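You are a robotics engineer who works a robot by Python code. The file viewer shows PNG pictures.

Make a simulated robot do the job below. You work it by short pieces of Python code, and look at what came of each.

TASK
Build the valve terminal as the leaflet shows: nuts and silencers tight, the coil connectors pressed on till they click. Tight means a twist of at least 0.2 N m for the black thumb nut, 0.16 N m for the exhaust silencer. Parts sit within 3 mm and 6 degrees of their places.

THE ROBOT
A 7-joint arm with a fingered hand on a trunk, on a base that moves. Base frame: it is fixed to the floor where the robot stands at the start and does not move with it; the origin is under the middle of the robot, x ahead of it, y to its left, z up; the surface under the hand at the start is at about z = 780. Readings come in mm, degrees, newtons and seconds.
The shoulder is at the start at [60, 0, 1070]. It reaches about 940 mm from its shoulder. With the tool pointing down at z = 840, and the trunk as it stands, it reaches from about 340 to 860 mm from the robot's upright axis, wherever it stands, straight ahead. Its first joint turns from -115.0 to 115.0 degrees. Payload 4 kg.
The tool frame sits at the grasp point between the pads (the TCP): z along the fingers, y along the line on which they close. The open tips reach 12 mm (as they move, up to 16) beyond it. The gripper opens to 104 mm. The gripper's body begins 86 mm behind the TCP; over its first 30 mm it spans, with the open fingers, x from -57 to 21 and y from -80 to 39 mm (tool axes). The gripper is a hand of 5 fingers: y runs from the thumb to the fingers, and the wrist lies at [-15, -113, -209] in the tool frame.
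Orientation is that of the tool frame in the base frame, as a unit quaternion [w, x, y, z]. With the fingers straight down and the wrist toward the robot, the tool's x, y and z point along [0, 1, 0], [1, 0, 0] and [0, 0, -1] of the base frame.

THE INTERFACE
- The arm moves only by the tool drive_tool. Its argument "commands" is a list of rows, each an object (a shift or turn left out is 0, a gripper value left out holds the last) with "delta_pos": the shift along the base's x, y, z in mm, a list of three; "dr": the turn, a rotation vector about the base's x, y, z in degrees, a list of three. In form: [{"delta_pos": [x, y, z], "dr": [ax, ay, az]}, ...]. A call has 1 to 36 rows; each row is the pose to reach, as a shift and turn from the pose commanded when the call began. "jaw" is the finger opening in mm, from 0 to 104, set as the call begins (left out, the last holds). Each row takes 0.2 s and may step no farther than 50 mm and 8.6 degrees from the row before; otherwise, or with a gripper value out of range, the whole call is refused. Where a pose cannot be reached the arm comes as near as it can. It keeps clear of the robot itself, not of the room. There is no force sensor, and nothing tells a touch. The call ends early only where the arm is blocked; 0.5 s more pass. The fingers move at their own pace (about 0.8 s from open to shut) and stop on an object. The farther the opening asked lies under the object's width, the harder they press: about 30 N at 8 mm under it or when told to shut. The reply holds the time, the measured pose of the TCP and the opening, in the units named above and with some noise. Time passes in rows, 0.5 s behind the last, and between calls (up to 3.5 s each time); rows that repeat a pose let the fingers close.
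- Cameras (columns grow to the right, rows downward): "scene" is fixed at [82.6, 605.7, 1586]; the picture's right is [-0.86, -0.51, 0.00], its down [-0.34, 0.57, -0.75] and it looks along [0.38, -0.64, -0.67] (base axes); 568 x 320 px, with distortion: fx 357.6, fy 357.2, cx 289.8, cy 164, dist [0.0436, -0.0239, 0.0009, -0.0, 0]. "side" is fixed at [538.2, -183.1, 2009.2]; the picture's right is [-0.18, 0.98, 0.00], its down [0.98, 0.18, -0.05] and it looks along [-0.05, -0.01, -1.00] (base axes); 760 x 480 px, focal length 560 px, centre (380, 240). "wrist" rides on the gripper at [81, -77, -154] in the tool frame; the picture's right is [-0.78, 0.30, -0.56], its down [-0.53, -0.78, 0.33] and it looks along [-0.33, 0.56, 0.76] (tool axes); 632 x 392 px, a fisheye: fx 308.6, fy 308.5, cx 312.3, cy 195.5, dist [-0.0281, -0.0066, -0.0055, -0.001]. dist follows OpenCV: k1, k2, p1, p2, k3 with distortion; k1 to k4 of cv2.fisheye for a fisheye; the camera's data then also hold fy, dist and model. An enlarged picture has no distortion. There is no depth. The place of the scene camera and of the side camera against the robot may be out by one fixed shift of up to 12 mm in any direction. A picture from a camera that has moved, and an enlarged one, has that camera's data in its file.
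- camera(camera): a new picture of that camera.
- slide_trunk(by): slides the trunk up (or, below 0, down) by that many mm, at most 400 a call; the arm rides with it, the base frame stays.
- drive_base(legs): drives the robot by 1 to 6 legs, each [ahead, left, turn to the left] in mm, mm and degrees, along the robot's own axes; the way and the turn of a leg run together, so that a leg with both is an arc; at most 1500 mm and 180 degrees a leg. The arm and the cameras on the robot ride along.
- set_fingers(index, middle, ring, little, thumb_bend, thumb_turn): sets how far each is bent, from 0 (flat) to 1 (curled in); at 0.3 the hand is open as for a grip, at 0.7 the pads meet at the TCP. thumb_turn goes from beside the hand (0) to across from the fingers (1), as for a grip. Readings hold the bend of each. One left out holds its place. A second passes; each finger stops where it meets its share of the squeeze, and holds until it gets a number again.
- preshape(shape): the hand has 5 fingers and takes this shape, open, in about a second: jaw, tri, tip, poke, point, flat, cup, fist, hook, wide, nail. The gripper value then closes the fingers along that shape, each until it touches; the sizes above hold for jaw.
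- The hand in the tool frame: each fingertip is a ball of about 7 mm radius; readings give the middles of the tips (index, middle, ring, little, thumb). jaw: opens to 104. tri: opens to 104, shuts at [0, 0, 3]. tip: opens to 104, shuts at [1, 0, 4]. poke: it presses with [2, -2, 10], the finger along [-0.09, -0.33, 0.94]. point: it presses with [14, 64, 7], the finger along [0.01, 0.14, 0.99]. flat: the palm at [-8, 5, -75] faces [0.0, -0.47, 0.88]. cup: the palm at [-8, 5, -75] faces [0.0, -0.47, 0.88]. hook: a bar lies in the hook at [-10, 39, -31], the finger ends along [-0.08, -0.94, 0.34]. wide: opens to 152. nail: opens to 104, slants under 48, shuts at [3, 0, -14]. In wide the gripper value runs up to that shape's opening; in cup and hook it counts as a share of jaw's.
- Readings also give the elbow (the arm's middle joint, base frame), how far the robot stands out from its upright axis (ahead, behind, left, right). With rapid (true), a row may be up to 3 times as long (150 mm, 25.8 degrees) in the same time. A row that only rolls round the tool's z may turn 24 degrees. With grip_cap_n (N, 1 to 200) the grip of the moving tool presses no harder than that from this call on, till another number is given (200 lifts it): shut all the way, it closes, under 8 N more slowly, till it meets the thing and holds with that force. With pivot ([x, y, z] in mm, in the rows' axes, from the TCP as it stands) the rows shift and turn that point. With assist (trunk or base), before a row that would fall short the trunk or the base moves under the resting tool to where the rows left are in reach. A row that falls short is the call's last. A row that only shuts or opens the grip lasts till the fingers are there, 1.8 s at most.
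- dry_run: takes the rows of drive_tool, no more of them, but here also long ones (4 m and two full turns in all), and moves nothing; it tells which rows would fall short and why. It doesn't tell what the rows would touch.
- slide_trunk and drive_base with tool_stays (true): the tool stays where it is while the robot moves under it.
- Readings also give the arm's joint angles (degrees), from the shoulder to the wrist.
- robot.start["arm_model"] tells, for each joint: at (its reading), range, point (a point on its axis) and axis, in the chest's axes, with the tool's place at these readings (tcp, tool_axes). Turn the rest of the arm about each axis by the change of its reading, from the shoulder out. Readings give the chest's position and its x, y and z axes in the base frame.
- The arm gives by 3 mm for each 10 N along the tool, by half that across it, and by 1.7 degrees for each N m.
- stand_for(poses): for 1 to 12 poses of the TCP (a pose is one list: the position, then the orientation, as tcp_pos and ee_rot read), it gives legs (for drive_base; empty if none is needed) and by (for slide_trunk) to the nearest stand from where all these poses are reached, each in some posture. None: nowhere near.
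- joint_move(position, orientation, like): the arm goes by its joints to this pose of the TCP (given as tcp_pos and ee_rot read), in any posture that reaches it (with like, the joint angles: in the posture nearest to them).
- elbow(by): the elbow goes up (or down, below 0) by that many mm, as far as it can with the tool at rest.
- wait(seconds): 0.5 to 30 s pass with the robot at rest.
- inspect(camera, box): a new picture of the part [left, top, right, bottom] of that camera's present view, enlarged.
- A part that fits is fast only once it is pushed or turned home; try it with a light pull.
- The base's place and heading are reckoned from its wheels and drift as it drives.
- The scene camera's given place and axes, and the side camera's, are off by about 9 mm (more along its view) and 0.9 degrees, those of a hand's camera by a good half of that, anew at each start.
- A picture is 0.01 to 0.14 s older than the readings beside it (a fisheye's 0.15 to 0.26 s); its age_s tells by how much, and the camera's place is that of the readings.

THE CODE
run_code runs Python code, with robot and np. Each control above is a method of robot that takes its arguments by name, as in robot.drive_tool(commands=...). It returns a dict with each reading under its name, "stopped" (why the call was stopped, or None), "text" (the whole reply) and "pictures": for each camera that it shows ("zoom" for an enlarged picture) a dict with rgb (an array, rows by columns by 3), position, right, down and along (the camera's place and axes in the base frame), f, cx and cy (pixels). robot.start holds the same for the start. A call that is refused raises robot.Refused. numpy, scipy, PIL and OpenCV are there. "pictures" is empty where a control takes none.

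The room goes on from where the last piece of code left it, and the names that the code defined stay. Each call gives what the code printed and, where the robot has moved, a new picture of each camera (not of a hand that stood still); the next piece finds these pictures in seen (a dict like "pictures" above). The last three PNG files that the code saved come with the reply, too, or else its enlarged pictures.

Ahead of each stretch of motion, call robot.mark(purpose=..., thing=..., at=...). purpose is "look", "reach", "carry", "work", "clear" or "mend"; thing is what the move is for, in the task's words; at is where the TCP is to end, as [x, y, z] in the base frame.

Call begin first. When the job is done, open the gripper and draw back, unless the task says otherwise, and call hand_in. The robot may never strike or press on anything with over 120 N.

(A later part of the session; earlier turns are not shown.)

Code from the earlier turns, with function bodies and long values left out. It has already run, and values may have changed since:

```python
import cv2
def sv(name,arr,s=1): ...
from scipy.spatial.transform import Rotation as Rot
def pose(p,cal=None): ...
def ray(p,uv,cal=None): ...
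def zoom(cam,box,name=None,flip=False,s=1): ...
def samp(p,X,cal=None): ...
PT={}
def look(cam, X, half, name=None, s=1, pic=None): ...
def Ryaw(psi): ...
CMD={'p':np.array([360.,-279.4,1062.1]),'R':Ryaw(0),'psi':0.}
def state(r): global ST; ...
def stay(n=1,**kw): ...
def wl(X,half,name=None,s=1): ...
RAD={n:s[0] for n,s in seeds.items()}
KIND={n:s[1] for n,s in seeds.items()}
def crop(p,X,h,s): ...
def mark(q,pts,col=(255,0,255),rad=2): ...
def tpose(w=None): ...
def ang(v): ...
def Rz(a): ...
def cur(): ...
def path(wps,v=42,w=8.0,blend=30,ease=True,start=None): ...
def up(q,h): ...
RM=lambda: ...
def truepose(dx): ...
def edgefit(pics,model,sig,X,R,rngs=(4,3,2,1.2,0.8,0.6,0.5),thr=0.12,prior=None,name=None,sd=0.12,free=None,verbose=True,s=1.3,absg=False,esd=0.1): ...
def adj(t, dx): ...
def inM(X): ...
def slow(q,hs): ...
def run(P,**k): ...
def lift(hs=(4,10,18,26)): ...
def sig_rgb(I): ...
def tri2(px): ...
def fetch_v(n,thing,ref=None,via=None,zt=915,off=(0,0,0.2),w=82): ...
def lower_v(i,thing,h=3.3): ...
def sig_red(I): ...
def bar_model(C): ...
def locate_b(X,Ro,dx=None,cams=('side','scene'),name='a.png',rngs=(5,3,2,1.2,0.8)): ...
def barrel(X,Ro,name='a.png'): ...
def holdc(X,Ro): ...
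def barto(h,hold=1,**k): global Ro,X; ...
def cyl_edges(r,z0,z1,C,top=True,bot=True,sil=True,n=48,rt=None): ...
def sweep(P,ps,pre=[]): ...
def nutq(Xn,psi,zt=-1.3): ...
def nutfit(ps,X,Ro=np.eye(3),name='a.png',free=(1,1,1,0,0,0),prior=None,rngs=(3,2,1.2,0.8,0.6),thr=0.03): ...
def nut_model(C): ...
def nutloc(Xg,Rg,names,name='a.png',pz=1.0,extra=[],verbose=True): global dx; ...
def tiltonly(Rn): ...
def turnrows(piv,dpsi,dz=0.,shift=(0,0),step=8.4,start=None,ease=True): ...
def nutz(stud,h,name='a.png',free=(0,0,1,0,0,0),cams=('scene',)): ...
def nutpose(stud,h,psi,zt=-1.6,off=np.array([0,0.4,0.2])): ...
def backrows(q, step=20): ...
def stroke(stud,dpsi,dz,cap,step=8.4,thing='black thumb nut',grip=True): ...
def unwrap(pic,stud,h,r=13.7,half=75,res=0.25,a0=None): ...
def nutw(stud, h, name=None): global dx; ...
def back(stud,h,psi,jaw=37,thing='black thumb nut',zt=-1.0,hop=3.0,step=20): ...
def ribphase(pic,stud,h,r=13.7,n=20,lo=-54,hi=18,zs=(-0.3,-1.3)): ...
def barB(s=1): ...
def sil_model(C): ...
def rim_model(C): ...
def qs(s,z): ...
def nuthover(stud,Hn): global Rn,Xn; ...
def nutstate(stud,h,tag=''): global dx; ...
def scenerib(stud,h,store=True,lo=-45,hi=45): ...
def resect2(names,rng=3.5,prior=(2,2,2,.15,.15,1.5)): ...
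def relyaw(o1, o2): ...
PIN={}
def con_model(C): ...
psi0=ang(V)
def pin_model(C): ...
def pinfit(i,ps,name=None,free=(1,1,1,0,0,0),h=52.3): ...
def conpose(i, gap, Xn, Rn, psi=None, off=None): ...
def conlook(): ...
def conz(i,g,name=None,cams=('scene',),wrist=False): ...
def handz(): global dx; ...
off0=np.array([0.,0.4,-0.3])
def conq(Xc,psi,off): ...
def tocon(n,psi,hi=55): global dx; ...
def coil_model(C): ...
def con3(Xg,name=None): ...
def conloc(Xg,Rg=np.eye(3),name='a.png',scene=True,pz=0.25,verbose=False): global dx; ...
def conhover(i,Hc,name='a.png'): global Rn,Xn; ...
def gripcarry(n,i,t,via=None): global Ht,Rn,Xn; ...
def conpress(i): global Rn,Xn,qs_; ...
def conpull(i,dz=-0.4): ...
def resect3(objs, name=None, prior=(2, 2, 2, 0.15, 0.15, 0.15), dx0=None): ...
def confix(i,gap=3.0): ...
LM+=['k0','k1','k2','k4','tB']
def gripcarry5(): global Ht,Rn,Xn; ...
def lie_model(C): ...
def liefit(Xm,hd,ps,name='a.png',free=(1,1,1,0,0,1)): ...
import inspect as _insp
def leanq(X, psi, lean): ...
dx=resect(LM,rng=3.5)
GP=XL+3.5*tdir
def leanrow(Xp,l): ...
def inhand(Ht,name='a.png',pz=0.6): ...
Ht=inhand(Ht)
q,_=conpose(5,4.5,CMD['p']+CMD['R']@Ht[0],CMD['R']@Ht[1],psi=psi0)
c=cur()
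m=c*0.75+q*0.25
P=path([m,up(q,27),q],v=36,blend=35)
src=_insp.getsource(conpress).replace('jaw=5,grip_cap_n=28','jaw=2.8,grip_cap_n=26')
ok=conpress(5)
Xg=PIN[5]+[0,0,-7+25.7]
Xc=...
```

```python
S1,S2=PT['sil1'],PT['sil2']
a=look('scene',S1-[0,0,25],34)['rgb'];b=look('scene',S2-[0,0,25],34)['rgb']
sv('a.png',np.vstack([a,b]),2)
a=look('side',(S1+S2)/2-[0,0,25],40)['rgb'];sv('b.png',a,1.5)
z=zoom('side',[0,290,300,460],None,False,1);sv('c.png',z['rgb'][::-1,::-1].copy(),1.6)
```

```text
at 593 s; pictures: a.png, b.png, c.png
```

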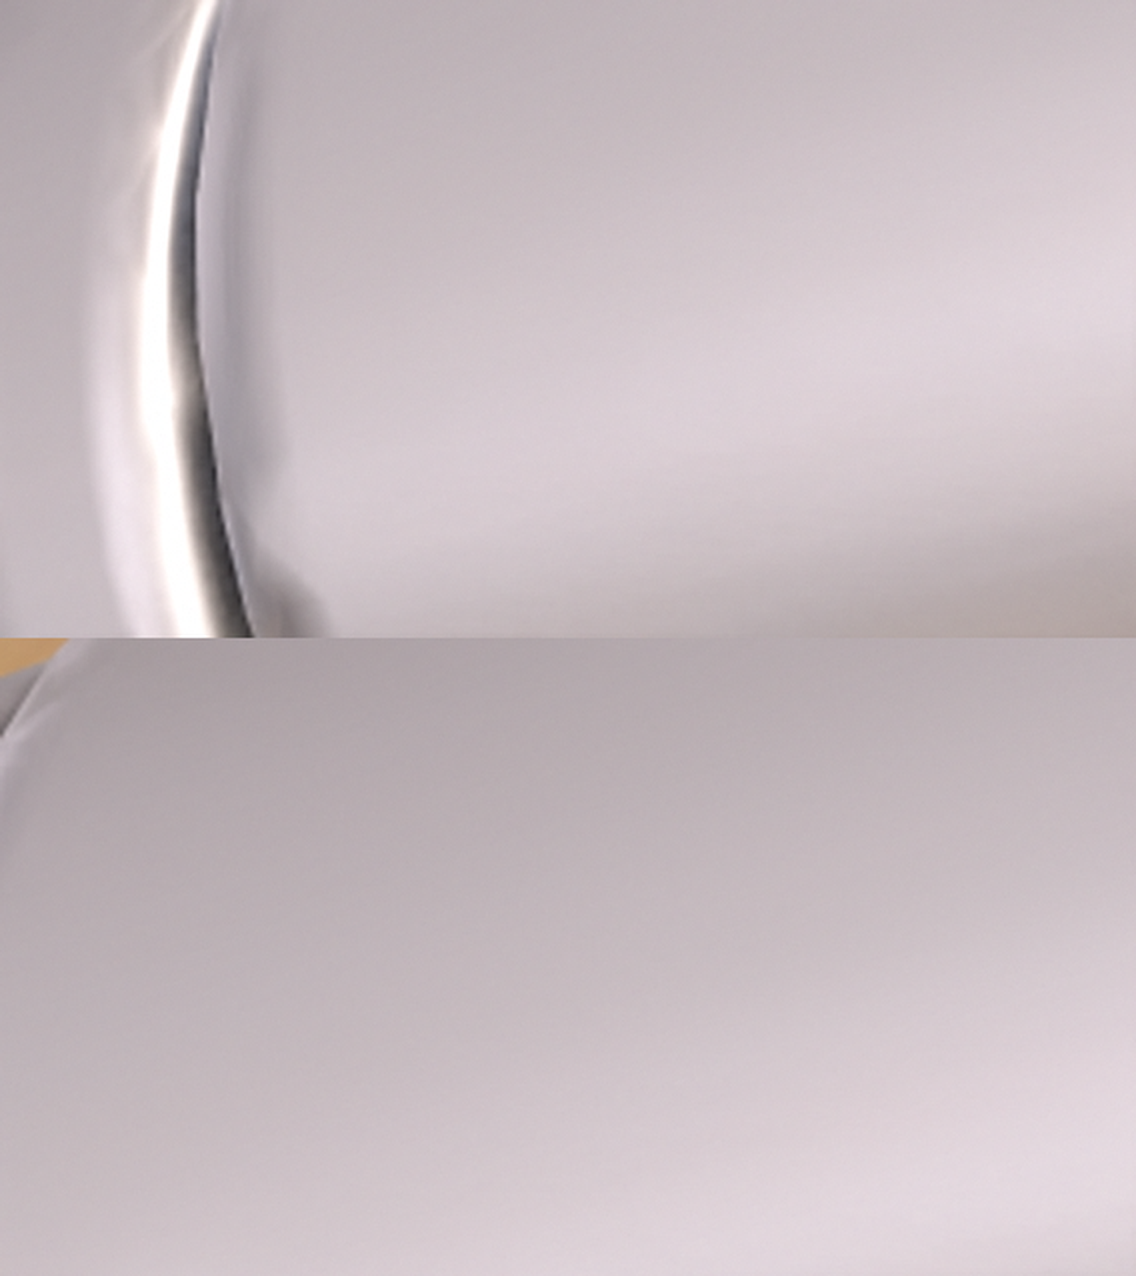

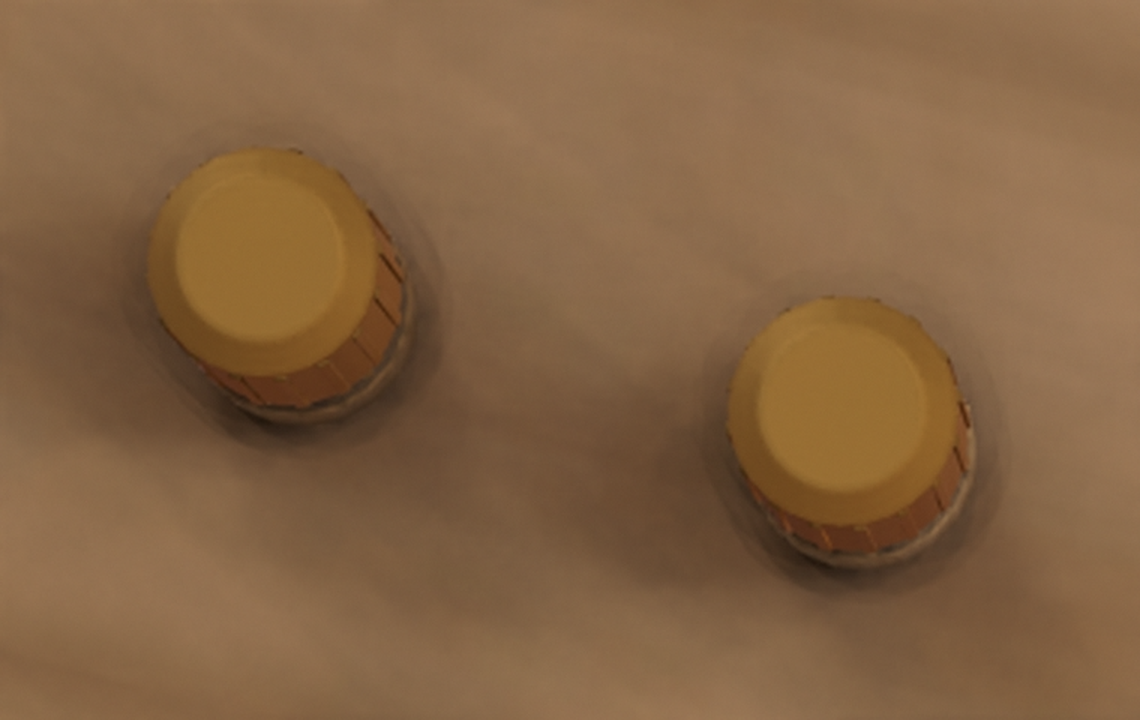

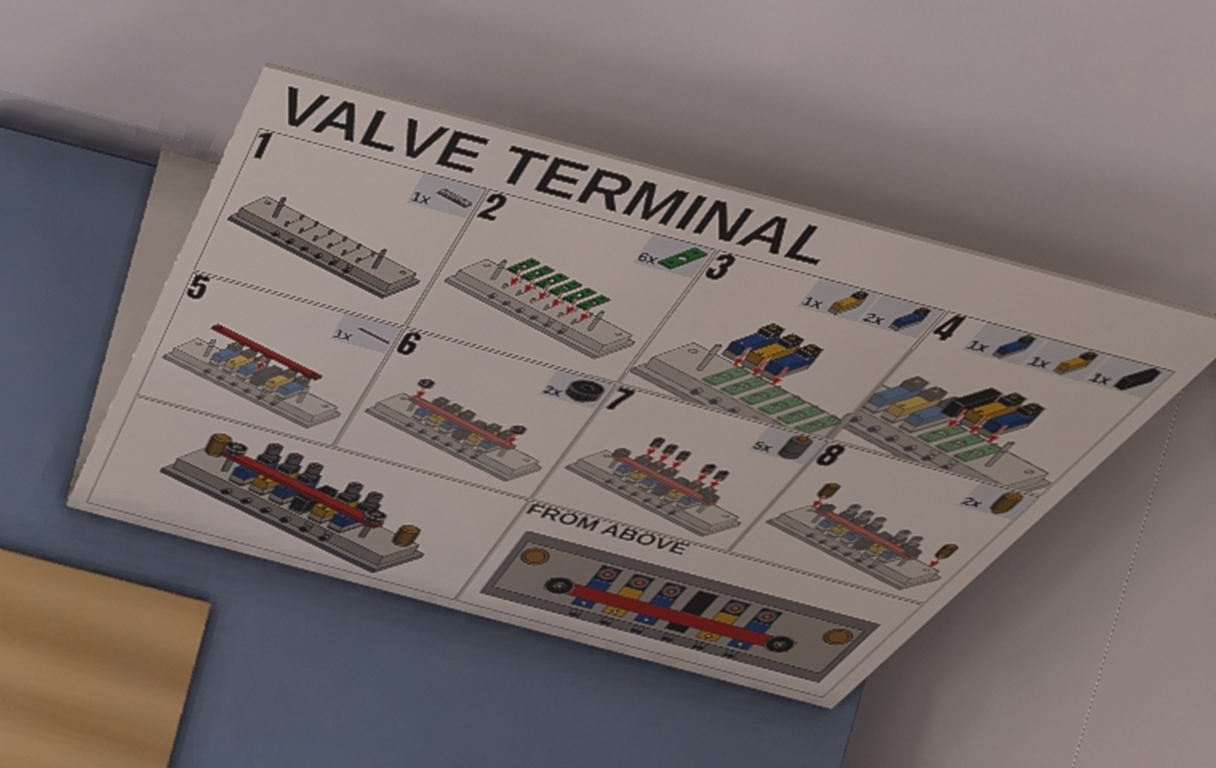

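```python
zz=look('side',GP+[0,0,20.2],40)
pp,RR,_=leanrow(GP+[0,0,10],52.5)
def ontool(uv,x):
    C,d=ray(zz,np.array(uv,float));Ct=(C-pp)@RR;dt=d@RR;return (Ct+dt*(x-Ct[0])/dt[0]).round(1)
for n,uv,x in [('idx tip',(335,308),0),('idx DIP',(401,395),-5),('idx PIP',(483,432),-2),('lit PIP',(530,391),-50),('lit DIP',(617,287),-46),('lit tip',(725,332),-36),('thumb tip',(385,135),0),('thumb IP',(509,122),-8),('thumb MP',(750,118),0),('ring DIP?',(580,280),-32),('mid DIP?',(570,290),-16)]:
    print(n,ontool(uv,x))
print(np.linalg.norm(ontool((401,395),-5)-ontool((401,440),-5)),np.linalg.norm(ontool((509,122),-8)-ontool((509,174),-8)))
for k in('tA','tB','k0','k4','sA','sB'):
    if k in PT: print(k,inM(PT[k]).round(1))
```

```text
idx tip [ 0.  13.6  3.8]
idx DIP [ -5.   22.3 -11.3]
idx PIP [ -2.   23.8 -24. ]
lit PIP [-50.    9.6 -45.2]
lit DIP [-46.   -8.6 -52.6]
lit tip [-36.   -6.4 -66.2]
thumb tip [ -0.  -14.6   2.7]
thumb IP [ -8.  -23.3 -18.4]
thumb MP [  0.  -34.7 -51.2]
ring DIP? [-32.   -6.4 -42.5]
mid DIP? [-16.   -2.7 -36.2]
6.815423684555493 7.833900688673556
tA [-112.1   12.    56.3]
tB [112.   12.   56.3]
k0 [-80.1 -22.5  72. ]
k4 [ 47.6 -22.8  72. ]
sA [-152.2  -20.2   -0. ]
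sB [152.1 -20.1  -0. ]
at 593 s; pictures: 2192_zoom.png
```

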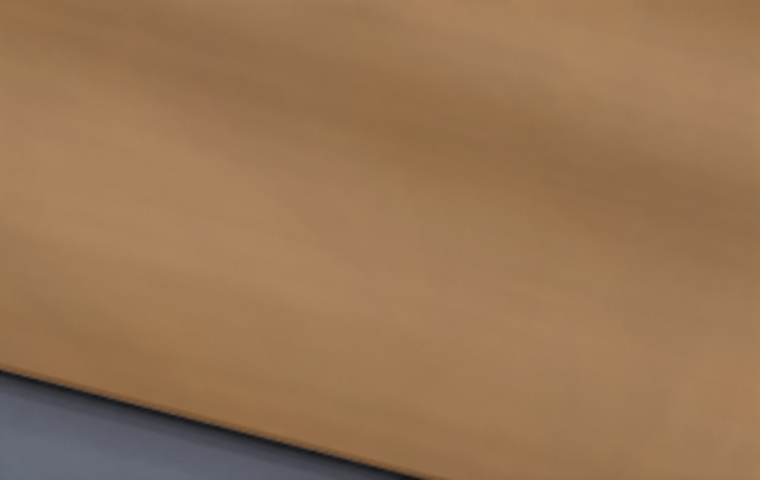

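```python
ZS=-8.5
def silq(Xt,psi,off,zt=ZS): R=Ryaw(psi);return np.array([*(Xt-R@[0,0.9,zt]-off),psi,0,0])
q=silq(S1,10,off0);print(off0,q)
_=sweep(PT['sA']+[0,0,38],[12,-30,-70,-100,-118,-130],pre=[up(cur(),40),up(q,60),q,up(q,60)])
c=cur();robot.mark(purpose='clear',thing='coil connector',at=[float(v) for v in up(c,16)[:3]])
P=slow(c,(-1.5,-1.5,4,15));e=up(c,15)
robot.mark(purpose='reach',thing='exhaust silencer',at=[float(v) for v in q[:3]])
m=up(c,45);m[:2]+=(q-c)[:2]*0.03
m2=up(q,55);m1=(m*0.45+m2*0.55);m1[2]=925
P+=path([m,m1,m2,q],start=e,blend=35);run(P+[P[-1]],jaw=38,grip_cap_n=20)
print(ST['fingertips'],ST['elbow'])
w1=wl(S1-[0,0,22],38,'b.png');sv('c.png',look('scene',S1-[0,0,22],40)['rgb'],2)
```

```text
[ 0.   0.4 -0.3] [ 420.75878228 -257.67551394  828.62773746   10.            0.            0.        ]
[503.  10. 860.] [12, -30, -70, -100, -118, -130] 
   every row is in reach

t 597.9 stopped None cmd [ 420.8 -257.7  828.6] 10.0 tcp [ 420.  -257.1  830. ] err [-0.8  0.6  1.4] [ 0.09 -0.07 -0.18] w 39.5 q [24.0, 42.3, -30.8, 113.2, 90.6, 48.9, -131.0]
   tips [8.3, 25.9, 4.0] [0.5, -27.7, 3.3] bend [0.55, 0.56, 0.95, 0.96, 0.54, 1.0]
[[8.3, 25.9, 4.0], [-9.1, 26.1, 3.7], [-25.1, -7.1, -55.2], [-36.0, -7.8, -62.1], [0.5, -27.7, 3.3]] [275.4, -96.9, 1329.8]
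at 598 s; pictures: scene, wrist, side, b.png, c.png
```

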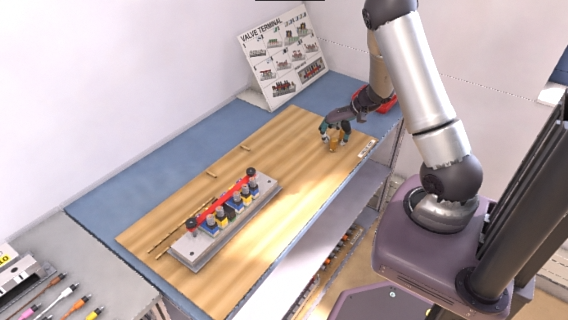

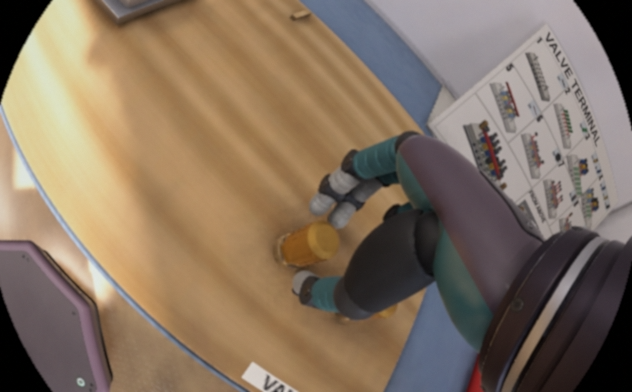

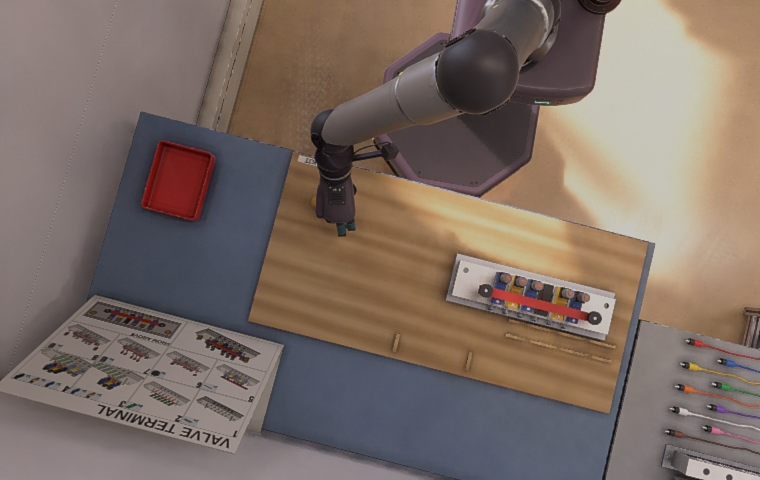

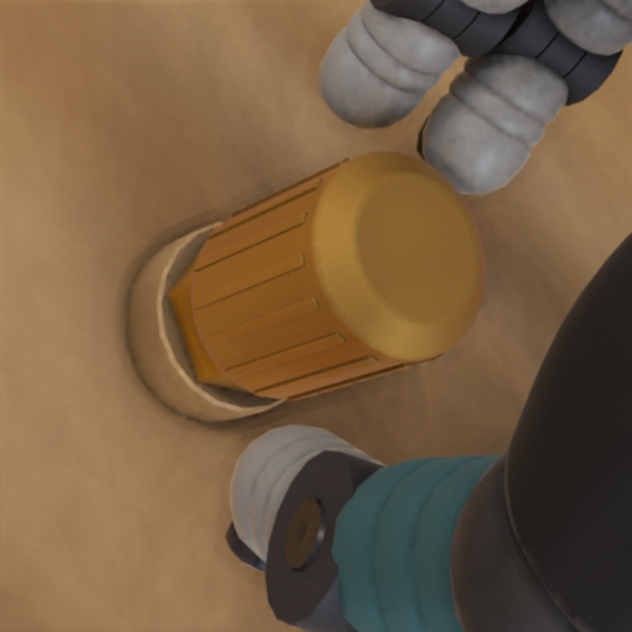

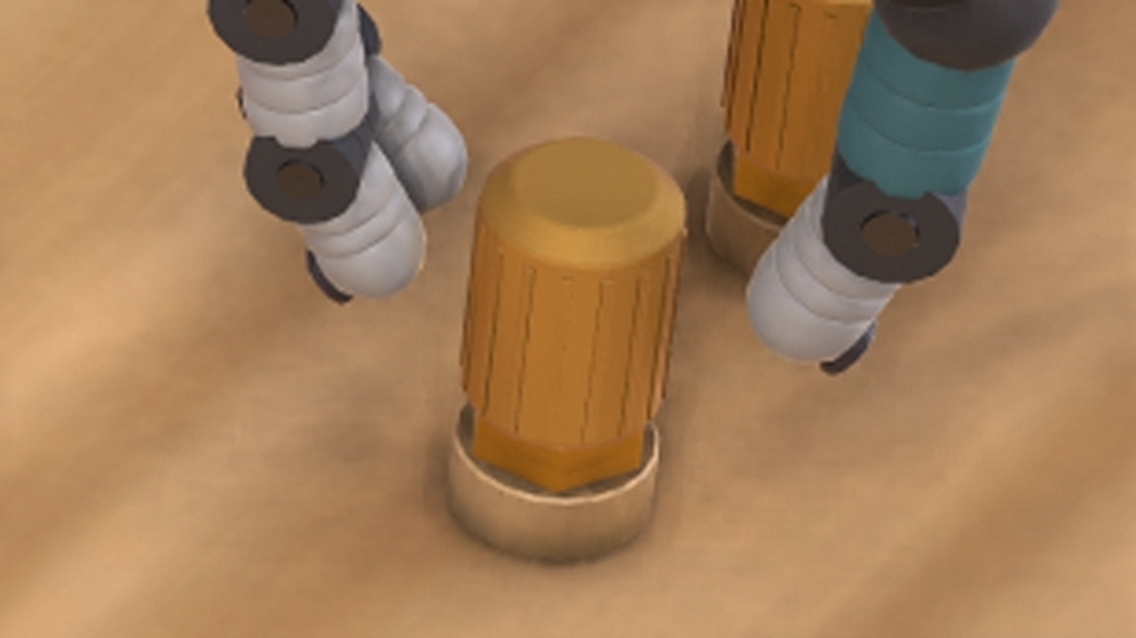

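```python
for i in(0,1,2,4,5):
    Xg=PIN[i]+[0,0,-7+25.7];Xc,Rc=con3(Xg);print(i,(Xc-Xg).round(2),np.degrees(Rc[:2,2]).round(1))
    if i==5: PT['k5']=Xc.copy();RAD['k5']=RAD['k4'];KIND['k5']=KIND['k4']
SM=dict(r=12.55,rc=12.5,ch=3.8,rt=9.0,L=36.0,rb=12.3)
def silm(C):
    ph=np.arctan2(C[1],C[0]);d=np.hypot(C[0],C[1]);half=np.arccos(min(SM['r']/d,1));P=[];T=[];N=[]
    for t in np.linspace(-np.pi,np.pi,56,endpoint=False):
        e=np.array([np.cos(ph+t),np.sin(ph+t),0]);tg=np.array([-e[1],e[0],0])
        v=SM['rc']*e-[0,0,SM['ch']];w_=v+(C-v)*(0-v[2])/(C[2]-v[2])
        if np.hypot(*w_[:2])>SM['rt']+0.3: P.append(v);T.append(tg);N.append(e)
        if abs(t)<half-0.15: P.append(SM['rb']*e-[0,0,SM['L']]);T.append(tg);N.append(e)
    for s in(-1,1):
        e=np.array([np.cos(ph+s*half),np.sin(ph+s*half),0])
        for z in np.arange(-SM['L']+3,-7,1.5): P.append(SM['r']*e+[0,0,z]);T.append(np.array([0,0,1.]));N.append(e)
    return np.array(P),np.array(T),np.array(N)
w1=wl(S1-[0,0,20],30);s1=look('scene',S1-[0,0,22],28)
Xs,Rs=edgefit([s1],silm,sig_rgb,S1,np.eye(3),rngs=(1.5,1,0.6),thr=0.012,free=(1,1,0,0,0,0),esd=0.05,name='b.png');print((Xs-S1).round(2))
Xw,Rw=edgefit([w1],silm,sig_rgb,S1,np.eye(3),rngs=(3,2,1.2,0.8,0.6),thr=0.012,free=(1,1,1,1,1,0),prior=np.array([3,3,.3,30,30,30]),esd=0.05,name='a.png')
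p,R=tpose();print((Xw-S1).round(2),'tilt',np.degrees(Rw[:2,2]).round(2),'top in tool',((Xw-p)@R).round(2),(p-CMD['p']).round(2))
```

```text
0 [-0.06 -0.17  0.04] [-0.2 -0.3]
1 [-0.17 -0.59 -0.15] [-0.1 -0.7]
2 [-0.14 -0.26 -0.08] [-0.1 -0.7]
4 [-0.   -0.28 -0.03] [-0.1 -0.8]
5 [ 0.09  0.21 -0.06] [-0.1 -0.8]
fit [('scene', 104, 104, 0.215)] e [0.03] sd [0.09 0.14]
[ 0.22 -0.27  0.  ]
fit [('wrist', 102, 106, 0.176)] e [-0.01] sd [0.19 0.15 0.29 0.31 0.23]
[1.55 1.13 0.  ] tilt [ 3.75 -2.74] top in tool [ 1.06  1.14 -8.18] [1.52 0.46 0.02]
at 598 s; pictures: b.png, a.png
```

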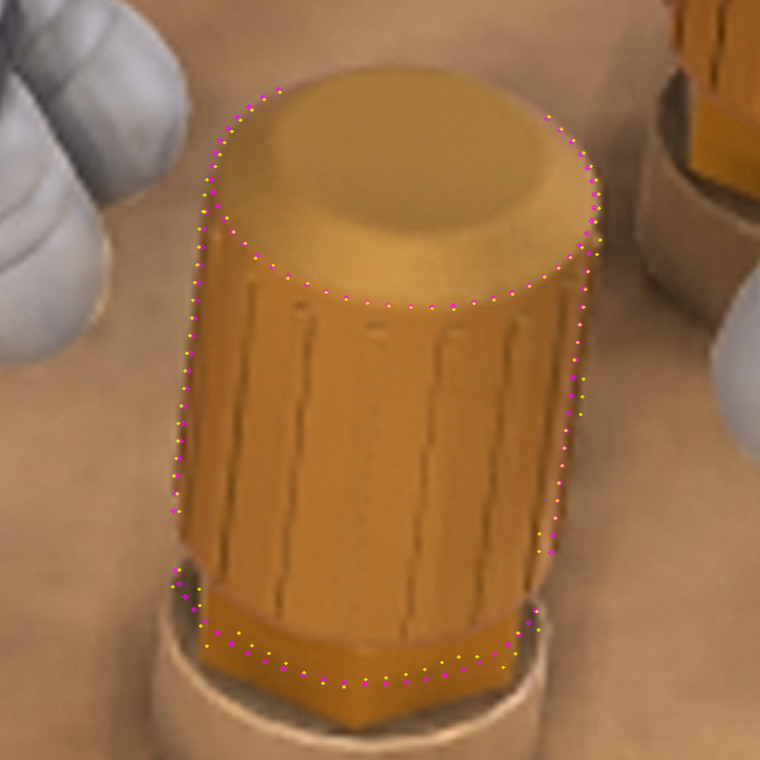

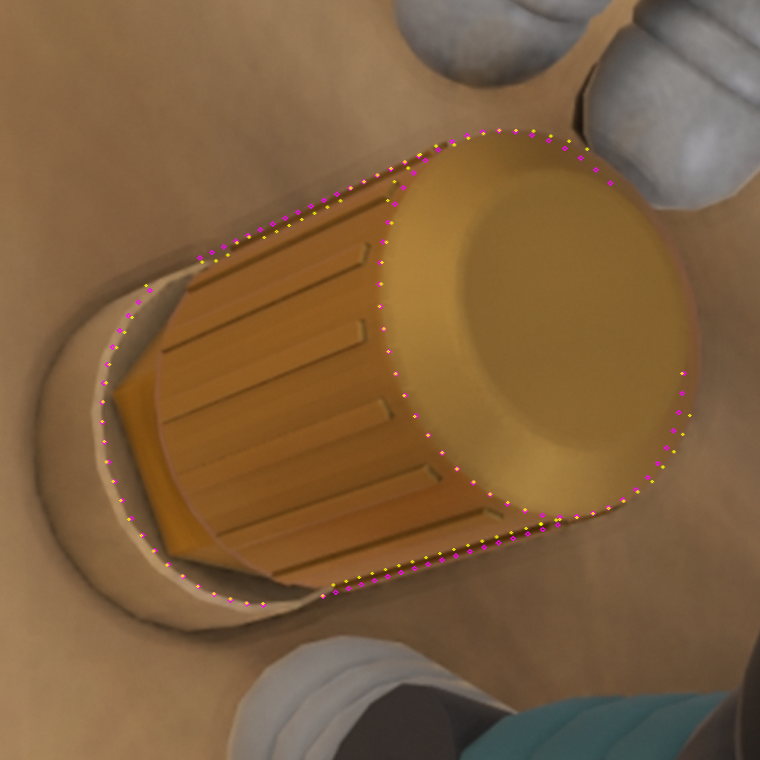

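```python
SM.update(L=32.5,r=12.75,rb=12.5,ch=4.0)
Xw,Rw=edgefit([w1],silm,sig_rgb,Xw,np.eye(3),rngs=(1.2,0.8,0.6),thr=0.012,free=(1,1,0,0,0,0),esd=0.05,name='a.png')
print(((Xw-p)@R).round(2))
def unw(pic,X,Rm=np.eye(3),r=12.6,half=85,z0=1,z1=-46,res=0.2,a0=None):
    C=(pose(pic)[0]-X)@Rm;a0=np.degrees(np.arctan2(C[1],C[0])) if a0 is None else a0
    A=np.radians(a0+np.arange(-half,half,res));Z=np.arange(z0,z1,-0.07)
    Xg=X+np.stack(np.broadcast_arrays(r*np.cos(A)[None],r*np.sin(A)[None],Z[:,None]),-1)@Rm.T
    return samp(pic,Xg).astype(np.uint8)
ims_=[unw(w1,Xw,r=12.5),unw(s1,Xs,r=12.5)]
for im in ims_:
    for z in range(0,-46,-5): y=int((1-z)/0.07);im[y,::6]=255;cv2.putText(im,str(z),(2,y),0,0.5,(255,255,255))
sv('b.png',np.hstack(ims_))
```

```text
fit [('wrist', 101, 102, 0.112)] e [-0.] sd [0.06 0.06]
[ 0.72  1.42 -8.18]
at 598 s; pictures: a.png, b.png
```

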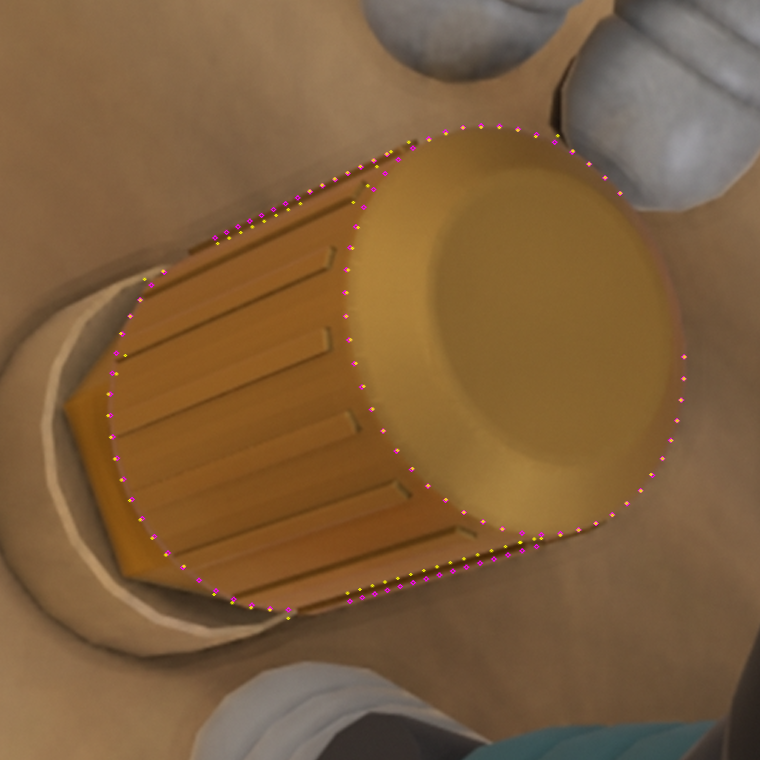

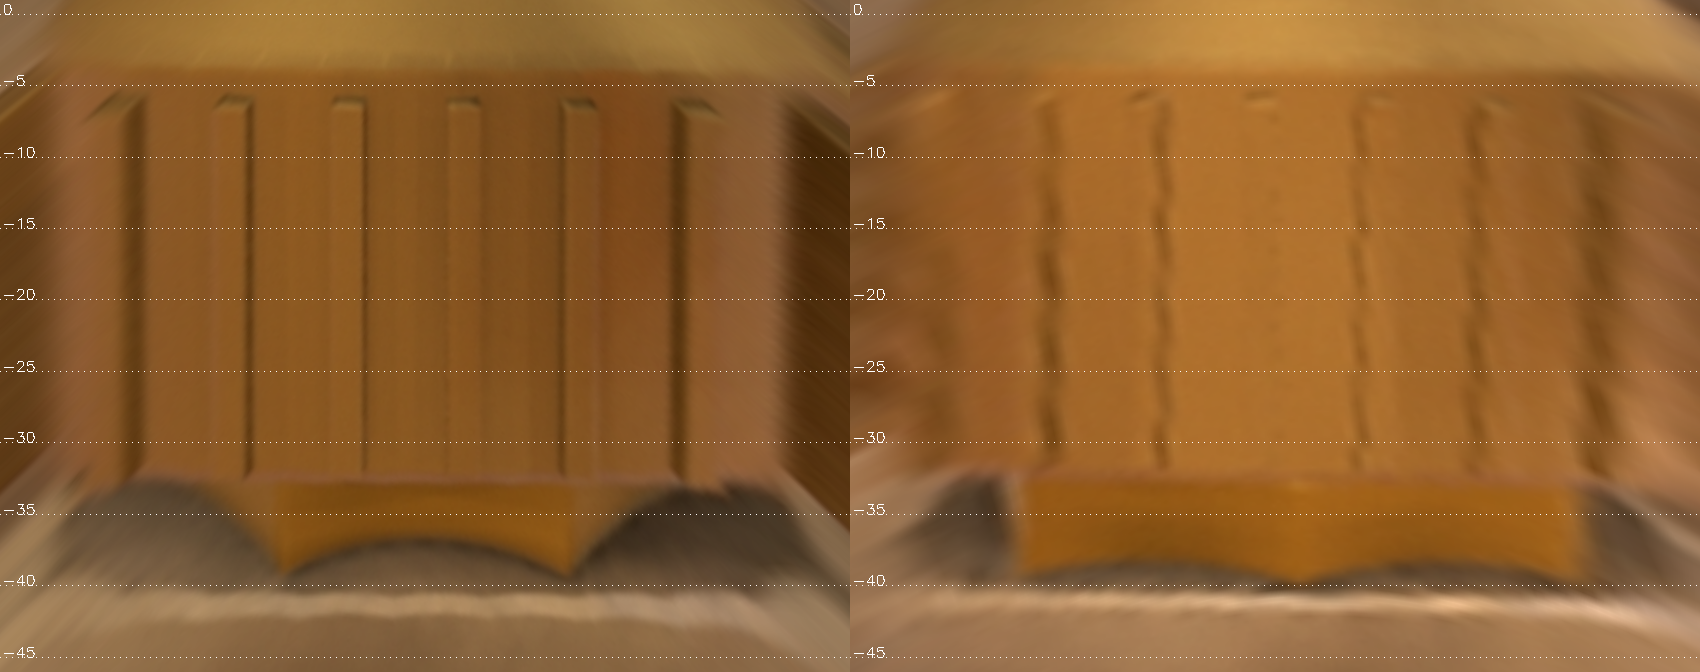

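```python
SM.update(L=32.55,rb=12.5,ch=3.9)
def silm(C):
    ph=np.arctan2(C[1],C[0]);d=np.hypot(C[0],C[1]);half=np.arccos(min(12.5/d,1));P=[];T=[];N=[]
    for t in np.linspace(-np.pi,np.pi,72,endpoint=False):
        e=np.array([np.cos(ph+t),np.sin(ph+t),0]);tg=np.array([-e[1],e[0],0])
        v=SM['rc']*e-[0,0,SM['ch']];w_=v+(C-v)*(0-v[2])/(C[2]-v[2])
        if np.hypot(*w_[:2])>SM['rt']+0.3: P.append(v);T.append(tg);N.append(e)
        if abs(t)<half-0.15: P.append(SM['rb']*e-[0,0,SM['L']]);T.append(tg);N.append(e)
    return np.array(P),np.array(T),np.array(N)
for k in range(3):
    w1=wl(S1-[0,0,20],30)
    X_,R_=edgefit([w1],silm,sig_rgb,Xw,np.eye(3),rngs=(1.2,0.8,0.6),thr=0.012,free=(1,1,1,1,1,0),prior=np.array([3,3,.3,30,30,30]),esd=0.05,name='a.png')
    print('top in tool',((X_-p)@R).round(2),'tilt',np.degrees(R_[:2,2]).round(2))
t=(X_-p)@R
robot.mark(purpose='reach',thing='exhaust silencer',at=[float(v) for v in CMD['p']])
stay(1,jaw=14,grip_cap_n=20);print(ST['fingertips'])
def silhand(Ht,name='a.png',pz=0.3,rngs=(3,2,1.2,0.8,0.6)):
    p,R=tpose();Xg=p+R@Ht[0];Rg=R@Ht[1]
    Xn,Rn=edgefit([wl(Xg-Rg[:,2]*20,30)],silm,sig_rgb,Xg,Rg,rngs=rngs,thr=0.012,free=(1,1,1,1,1,0),prior=np.array([3,3,pz,30,30,30]),esd=0.05,name=name);Rn=tiltonly(Rn)
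    print('top in tool',((Xn-p)@R).round(2),'tip in tool',((Xn-Rn[:,2]*50.7-p)@R).round(2),'tilt',np.degrees(Rn[:2,2]).round(1));return ((Xn-p)@R,R.T@Rn)
Ht=silhand((t,R.T))
sv('c.png',look('scene',S1-[0,0,22],40)['rgb'],2)
```

```text
fit [('wrist', 91, 94, 0.043)] e [-0.01] sd [0.19 0.14 0.27 0.24 0.22]
top in tool [ 0.66  1.39 -8.16] tilt [ 0.31 -0.25]
fit [('wrist', 91, 94, 0.046)] e [-0.01] sd [0.19 0.14 0.27 0.26 0.22]
top in tool [ 0.65  1.38 -8.16] tilt [ 0.24 -0.33]
fit [('wrist', 92, 94, 0.043)] e [-0.01] sd [0.19 0.14 0.27 0.24 0.22]
top in tool [ 0.66  1.38 -8.16] tilt [ 0.29 -0.29]
t 599.1 stopped None cmd [ 420.8 -257.7  828.6] 10.0 tcp [ 421.3 -256.8  830.7] err [0.5 0.9 2.1] [ 0.09 -0.07 -0.02] w 17.5 q [24.0, 42.3, -30.7, 113.3, 90.7, 48.9, -131.1]
   tips [8.4, 13.8, 3.3] [0.4, -14.1, 1.2] bend [0.65, 0.64, 0.99, 1.0, 0.63, 1.0]
[[8.4, 13.8, 3.3], [-9.6, 14.7, 2.4], [-25.2, -7.4, -61.2], [-35.2, -8.1, -67.5], [0.4, -14.1, 1.2]]
fit [('wrist', 78, 86, 0.252)] e [0.] sd [0.2  0.15 0.29 0.36 0.37]
top in tool [-0.81  2.43 -8.19] tip in tool [ 4.58 -3.97 41.81] tilt [ 8.1 -4.9]
at 599 s; pictures: scene, wrist, side, a.png, c.png
```

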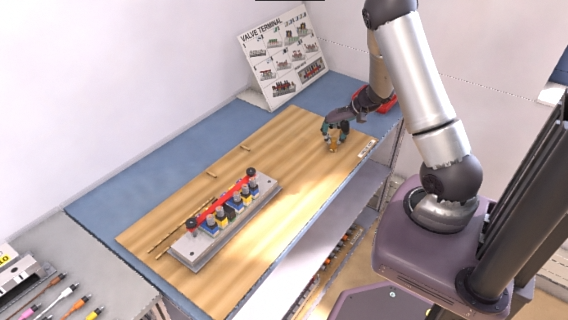

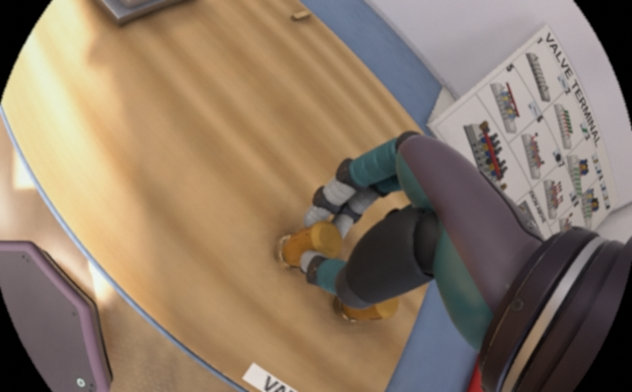

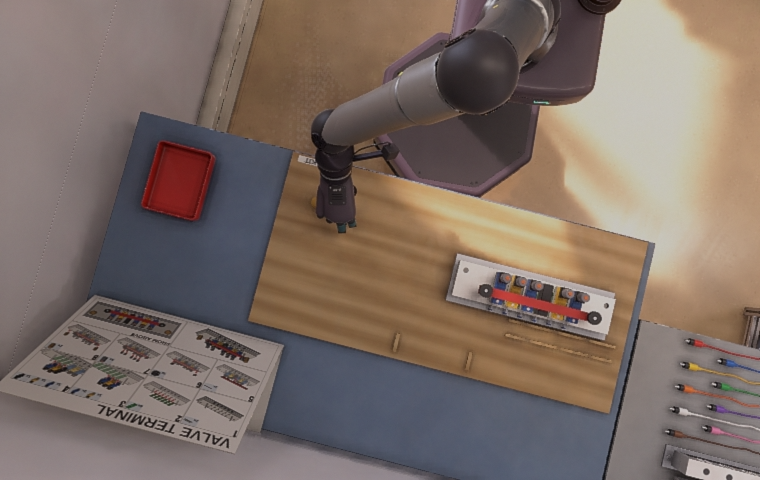

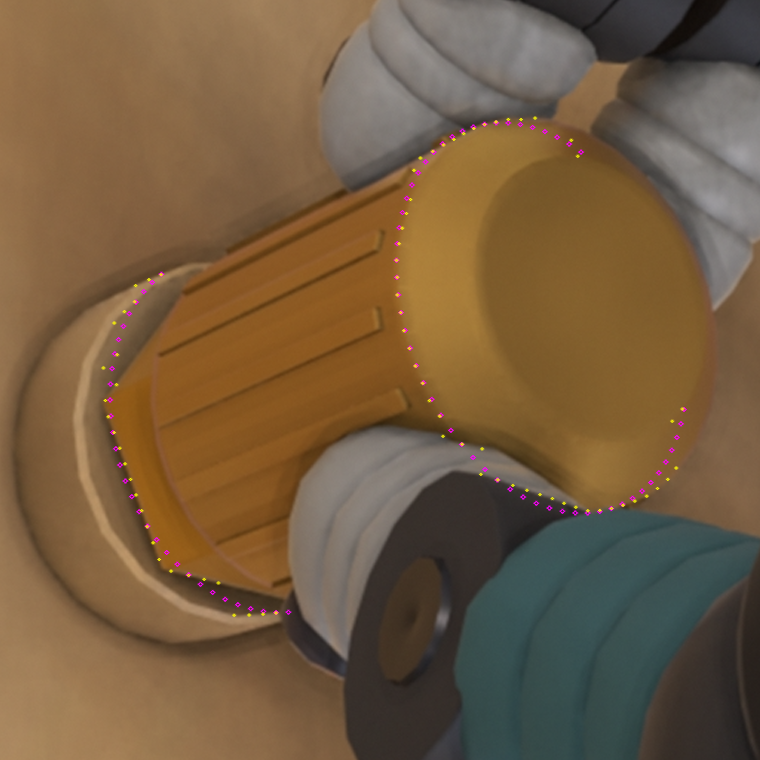

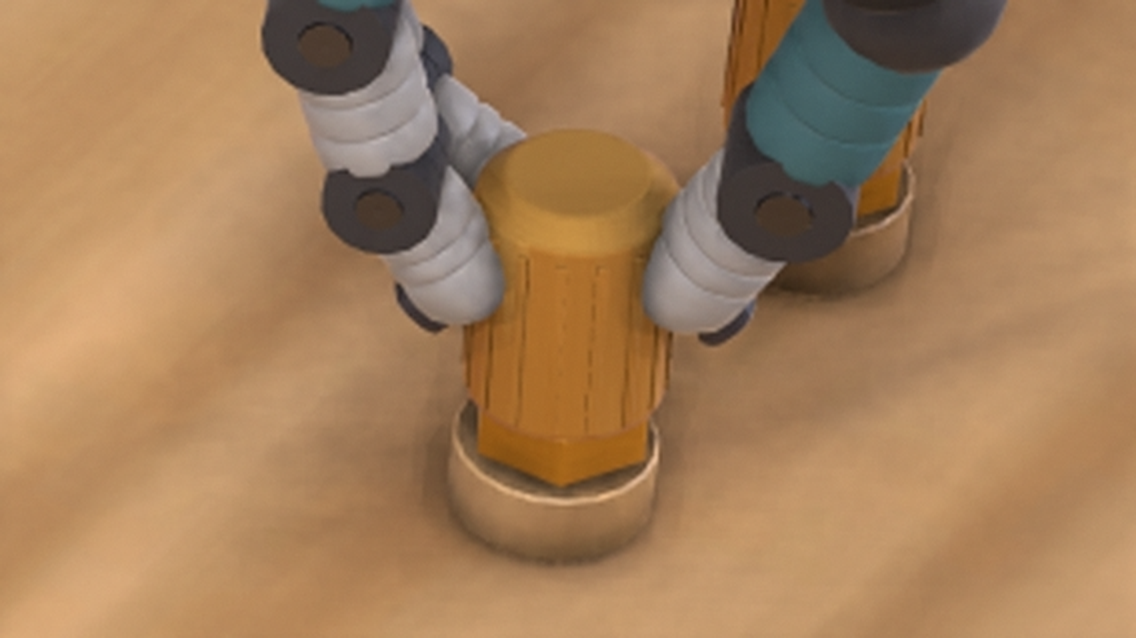

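```python
SM.update(Rh=12.1,zh=40.2)
def silh(C):
    P,T,N=[list(a) for a in silm(C)]
    for k in range(6):
        a,b=[SM['Rh']*np.array([np.cos(t),np.sin(t),0]) for t in np.radians([60*k,60*k+60])];n=(a+b)/np.linalg.norm(a+b);tg=(b-a)/np.linalg.norm(b-a)
        if (C-a)@n<0: continue
        for f in np.linspace(0.06,0.94,14):
            v=a+(b-a)*f-[0,0,SM['zh']];w_=v+(C-v)*(-SM['L']-v[2])/(C[2]-v[2])
            if np.hypot(*w_[:2])>13.2: P.append(v);T.append(tg);N.append(n)
    return np.array(P),np.array(T),np.array(N)
C_=pose(w1)[0]-Xw;a0=np.degrees(np.arctan2(C_[1],C_[0]));Rh0=Rz(a0+30)
X_,R_=edgefit([w1],silh,sig_rgb,Xw,Rh0,rngs=(1.0,0.7,0.5),thr=0.012,prior=np.array([3,3,.3,30,30,30]),esd=0.05,name='b.png')
print('ref',(X_-Xw).round(2),np.degrees(R_[:2,2]).round(2),ang(R_[:,0])-a0)
def silhand(Ht,name='a.png',pz=0.3,rngs=(1.5,1.0,0.7,0.5),dx=None,extra=[]):
    p,R=tpose() if dx is None else truepose(dx);Xg=p+R@Ht[0];Rg=R@Ht[1];w=wl(Xg-Rg[:,2]*22,30)
    Xn,Rn=edgefit([w if dx is None else adj(w,dx)]+[look(c,Xg-Rg[:,2]*22,28) for c in extra],silh,sig_rgb,Xg,Rg,rngs=rngs,thr=0.012,prior=np.array([3,3,pz,30,30,30]),esd=0.05,name=name)
    print('top in tool',((Xn-p)@R).round(2),'tip in tool',((Xn-Rn[:,2]*50.7-p)@R).round(2),'tilt',np.degrees(Rn[:2,2]).round(1),'spin',round(ang(Rn[:,0]),1));return ((Xn-p)@R,R.T@Rn)
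p,R=tpose()
Ht=silhand((np.array([-0.3,2.2,-8.5]),R.T@Rot.from_euler('y',1.5,degrees=True).as_matrix()@R_))
```

```text
fit [('wrist', 123, 124, 0.065)] e [-0.03] sd [0.19 0.14 0.27 0.2  0.16 1.23]
ref [-0.01 -0.05 -0.06] [-0.09  0.22] 29.35677228820444
fit [('wrist', 120, 124, 0.052)] e [0.02] sd [0.19 0.14 0.28 0.2  0.18 1.06]
top in tool [-1.17  2.73 -8.6 ] tip in tool [-0.54  0.01 42.02] tilt [ 3.  -0.3] spin 174.5
at 599 s; pictures: b.png, a.png
```

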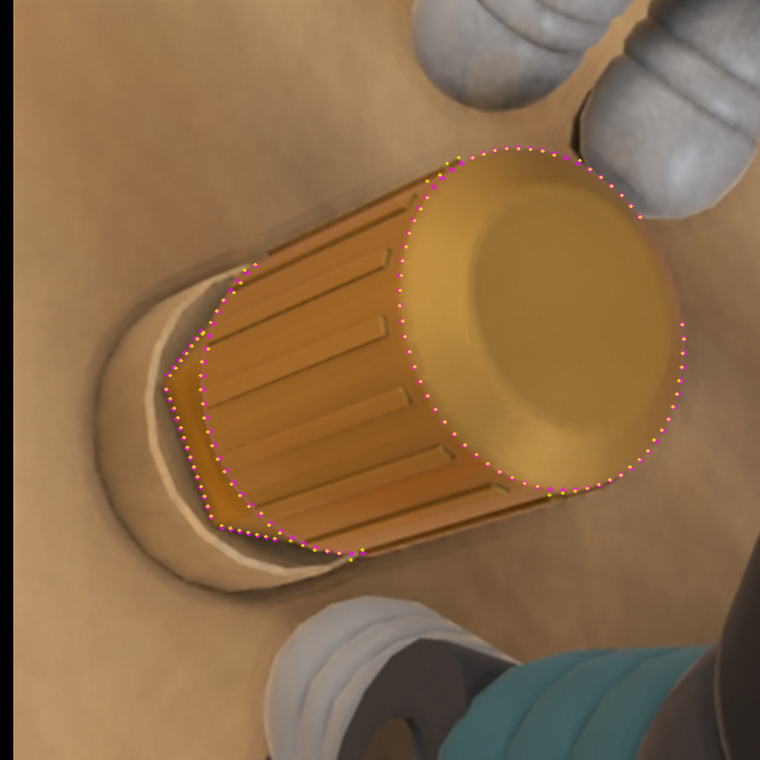

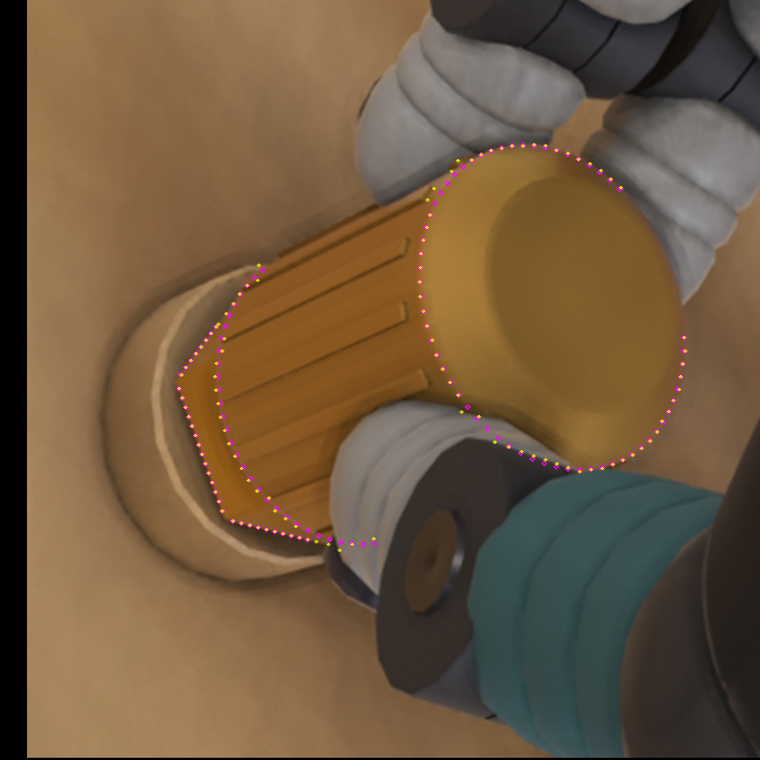

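```python
if 'sil1' in LM: LM.remove('sil1')
LM.append('k5')
robot.mark(purpose='carry',thing='exhaust silencer',at=[float(v) for v in PT['sA']+[0,0,46]])
P,e=lift((2,6,12,18,21,22));run(P);print(ST['fingertips'])
Ht=silhand(Ht)
Xg=CMD['p']+CMD['R']@Ht[0];s2=look('scene',Xg-[0,0,30],32)
Xs,Rs=edgefit([s2],silh,sig_rgb,Xg,CMD['R']@Ht[1],rngs=(2.5,1.5,1,0.6),thr=0.012,free=(1,1,1,0,0,0),prior=np.array([.7,.7,2,30,30,30]),esd=0.05);print((Xs-Xg).round(2))
q_=crop(s2,Xs-[0,0,35],110,4);pts=[Xs+Rs@[5.5*np.cos(a),5.5*np.sin(a),-50.7] for a in np.linspace(0,6.28,24)]
sv('b.png',mark(q_,pts))
```

```text
t 601.0 stopped None cmd [ 420.8 -257.7  850.6] 10.0 tcp [ 420.3 -256.2  851.8] err [-0.5  1.5  1.2] [ 0.09 -0.07 -0.02] w 18.1 q [22.9, 39.0, -32.0, 113.6, 86.8, 49.0, -127.2]
   tips [8.8, 13.9, 4.1] [0.3, -14.5, 1.4] bend [0.65, 0.64, 1.0, 1.0, 0.63, 1.0]
[[8.8, 13.9, 4.1], [-9.6, 14.7, 2.4], [-25.0, -3.7, -64.9], [-36.4, -6.4, -70.4], [0.3, -14.5, 1.4]]
fit [('wrist', 116, 122, 0.102)] e [-0.02] sd [0.2  0.14 0.28 0.23 0.22 1.25]
top in tool [-1.11  1.33 -8.59] tip in tool [ 0.1  -0.18 42.07] tilt [ 1.8 -1.2] spin 176.1
fit [('scene', 126, 126, 0.091)] e [0.] sd [0.25 0.61 0.53]
[-0.28 -0.08 -1.  ]
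at 601 s; pictures: scene, wrist, side, a.png, b.png
```

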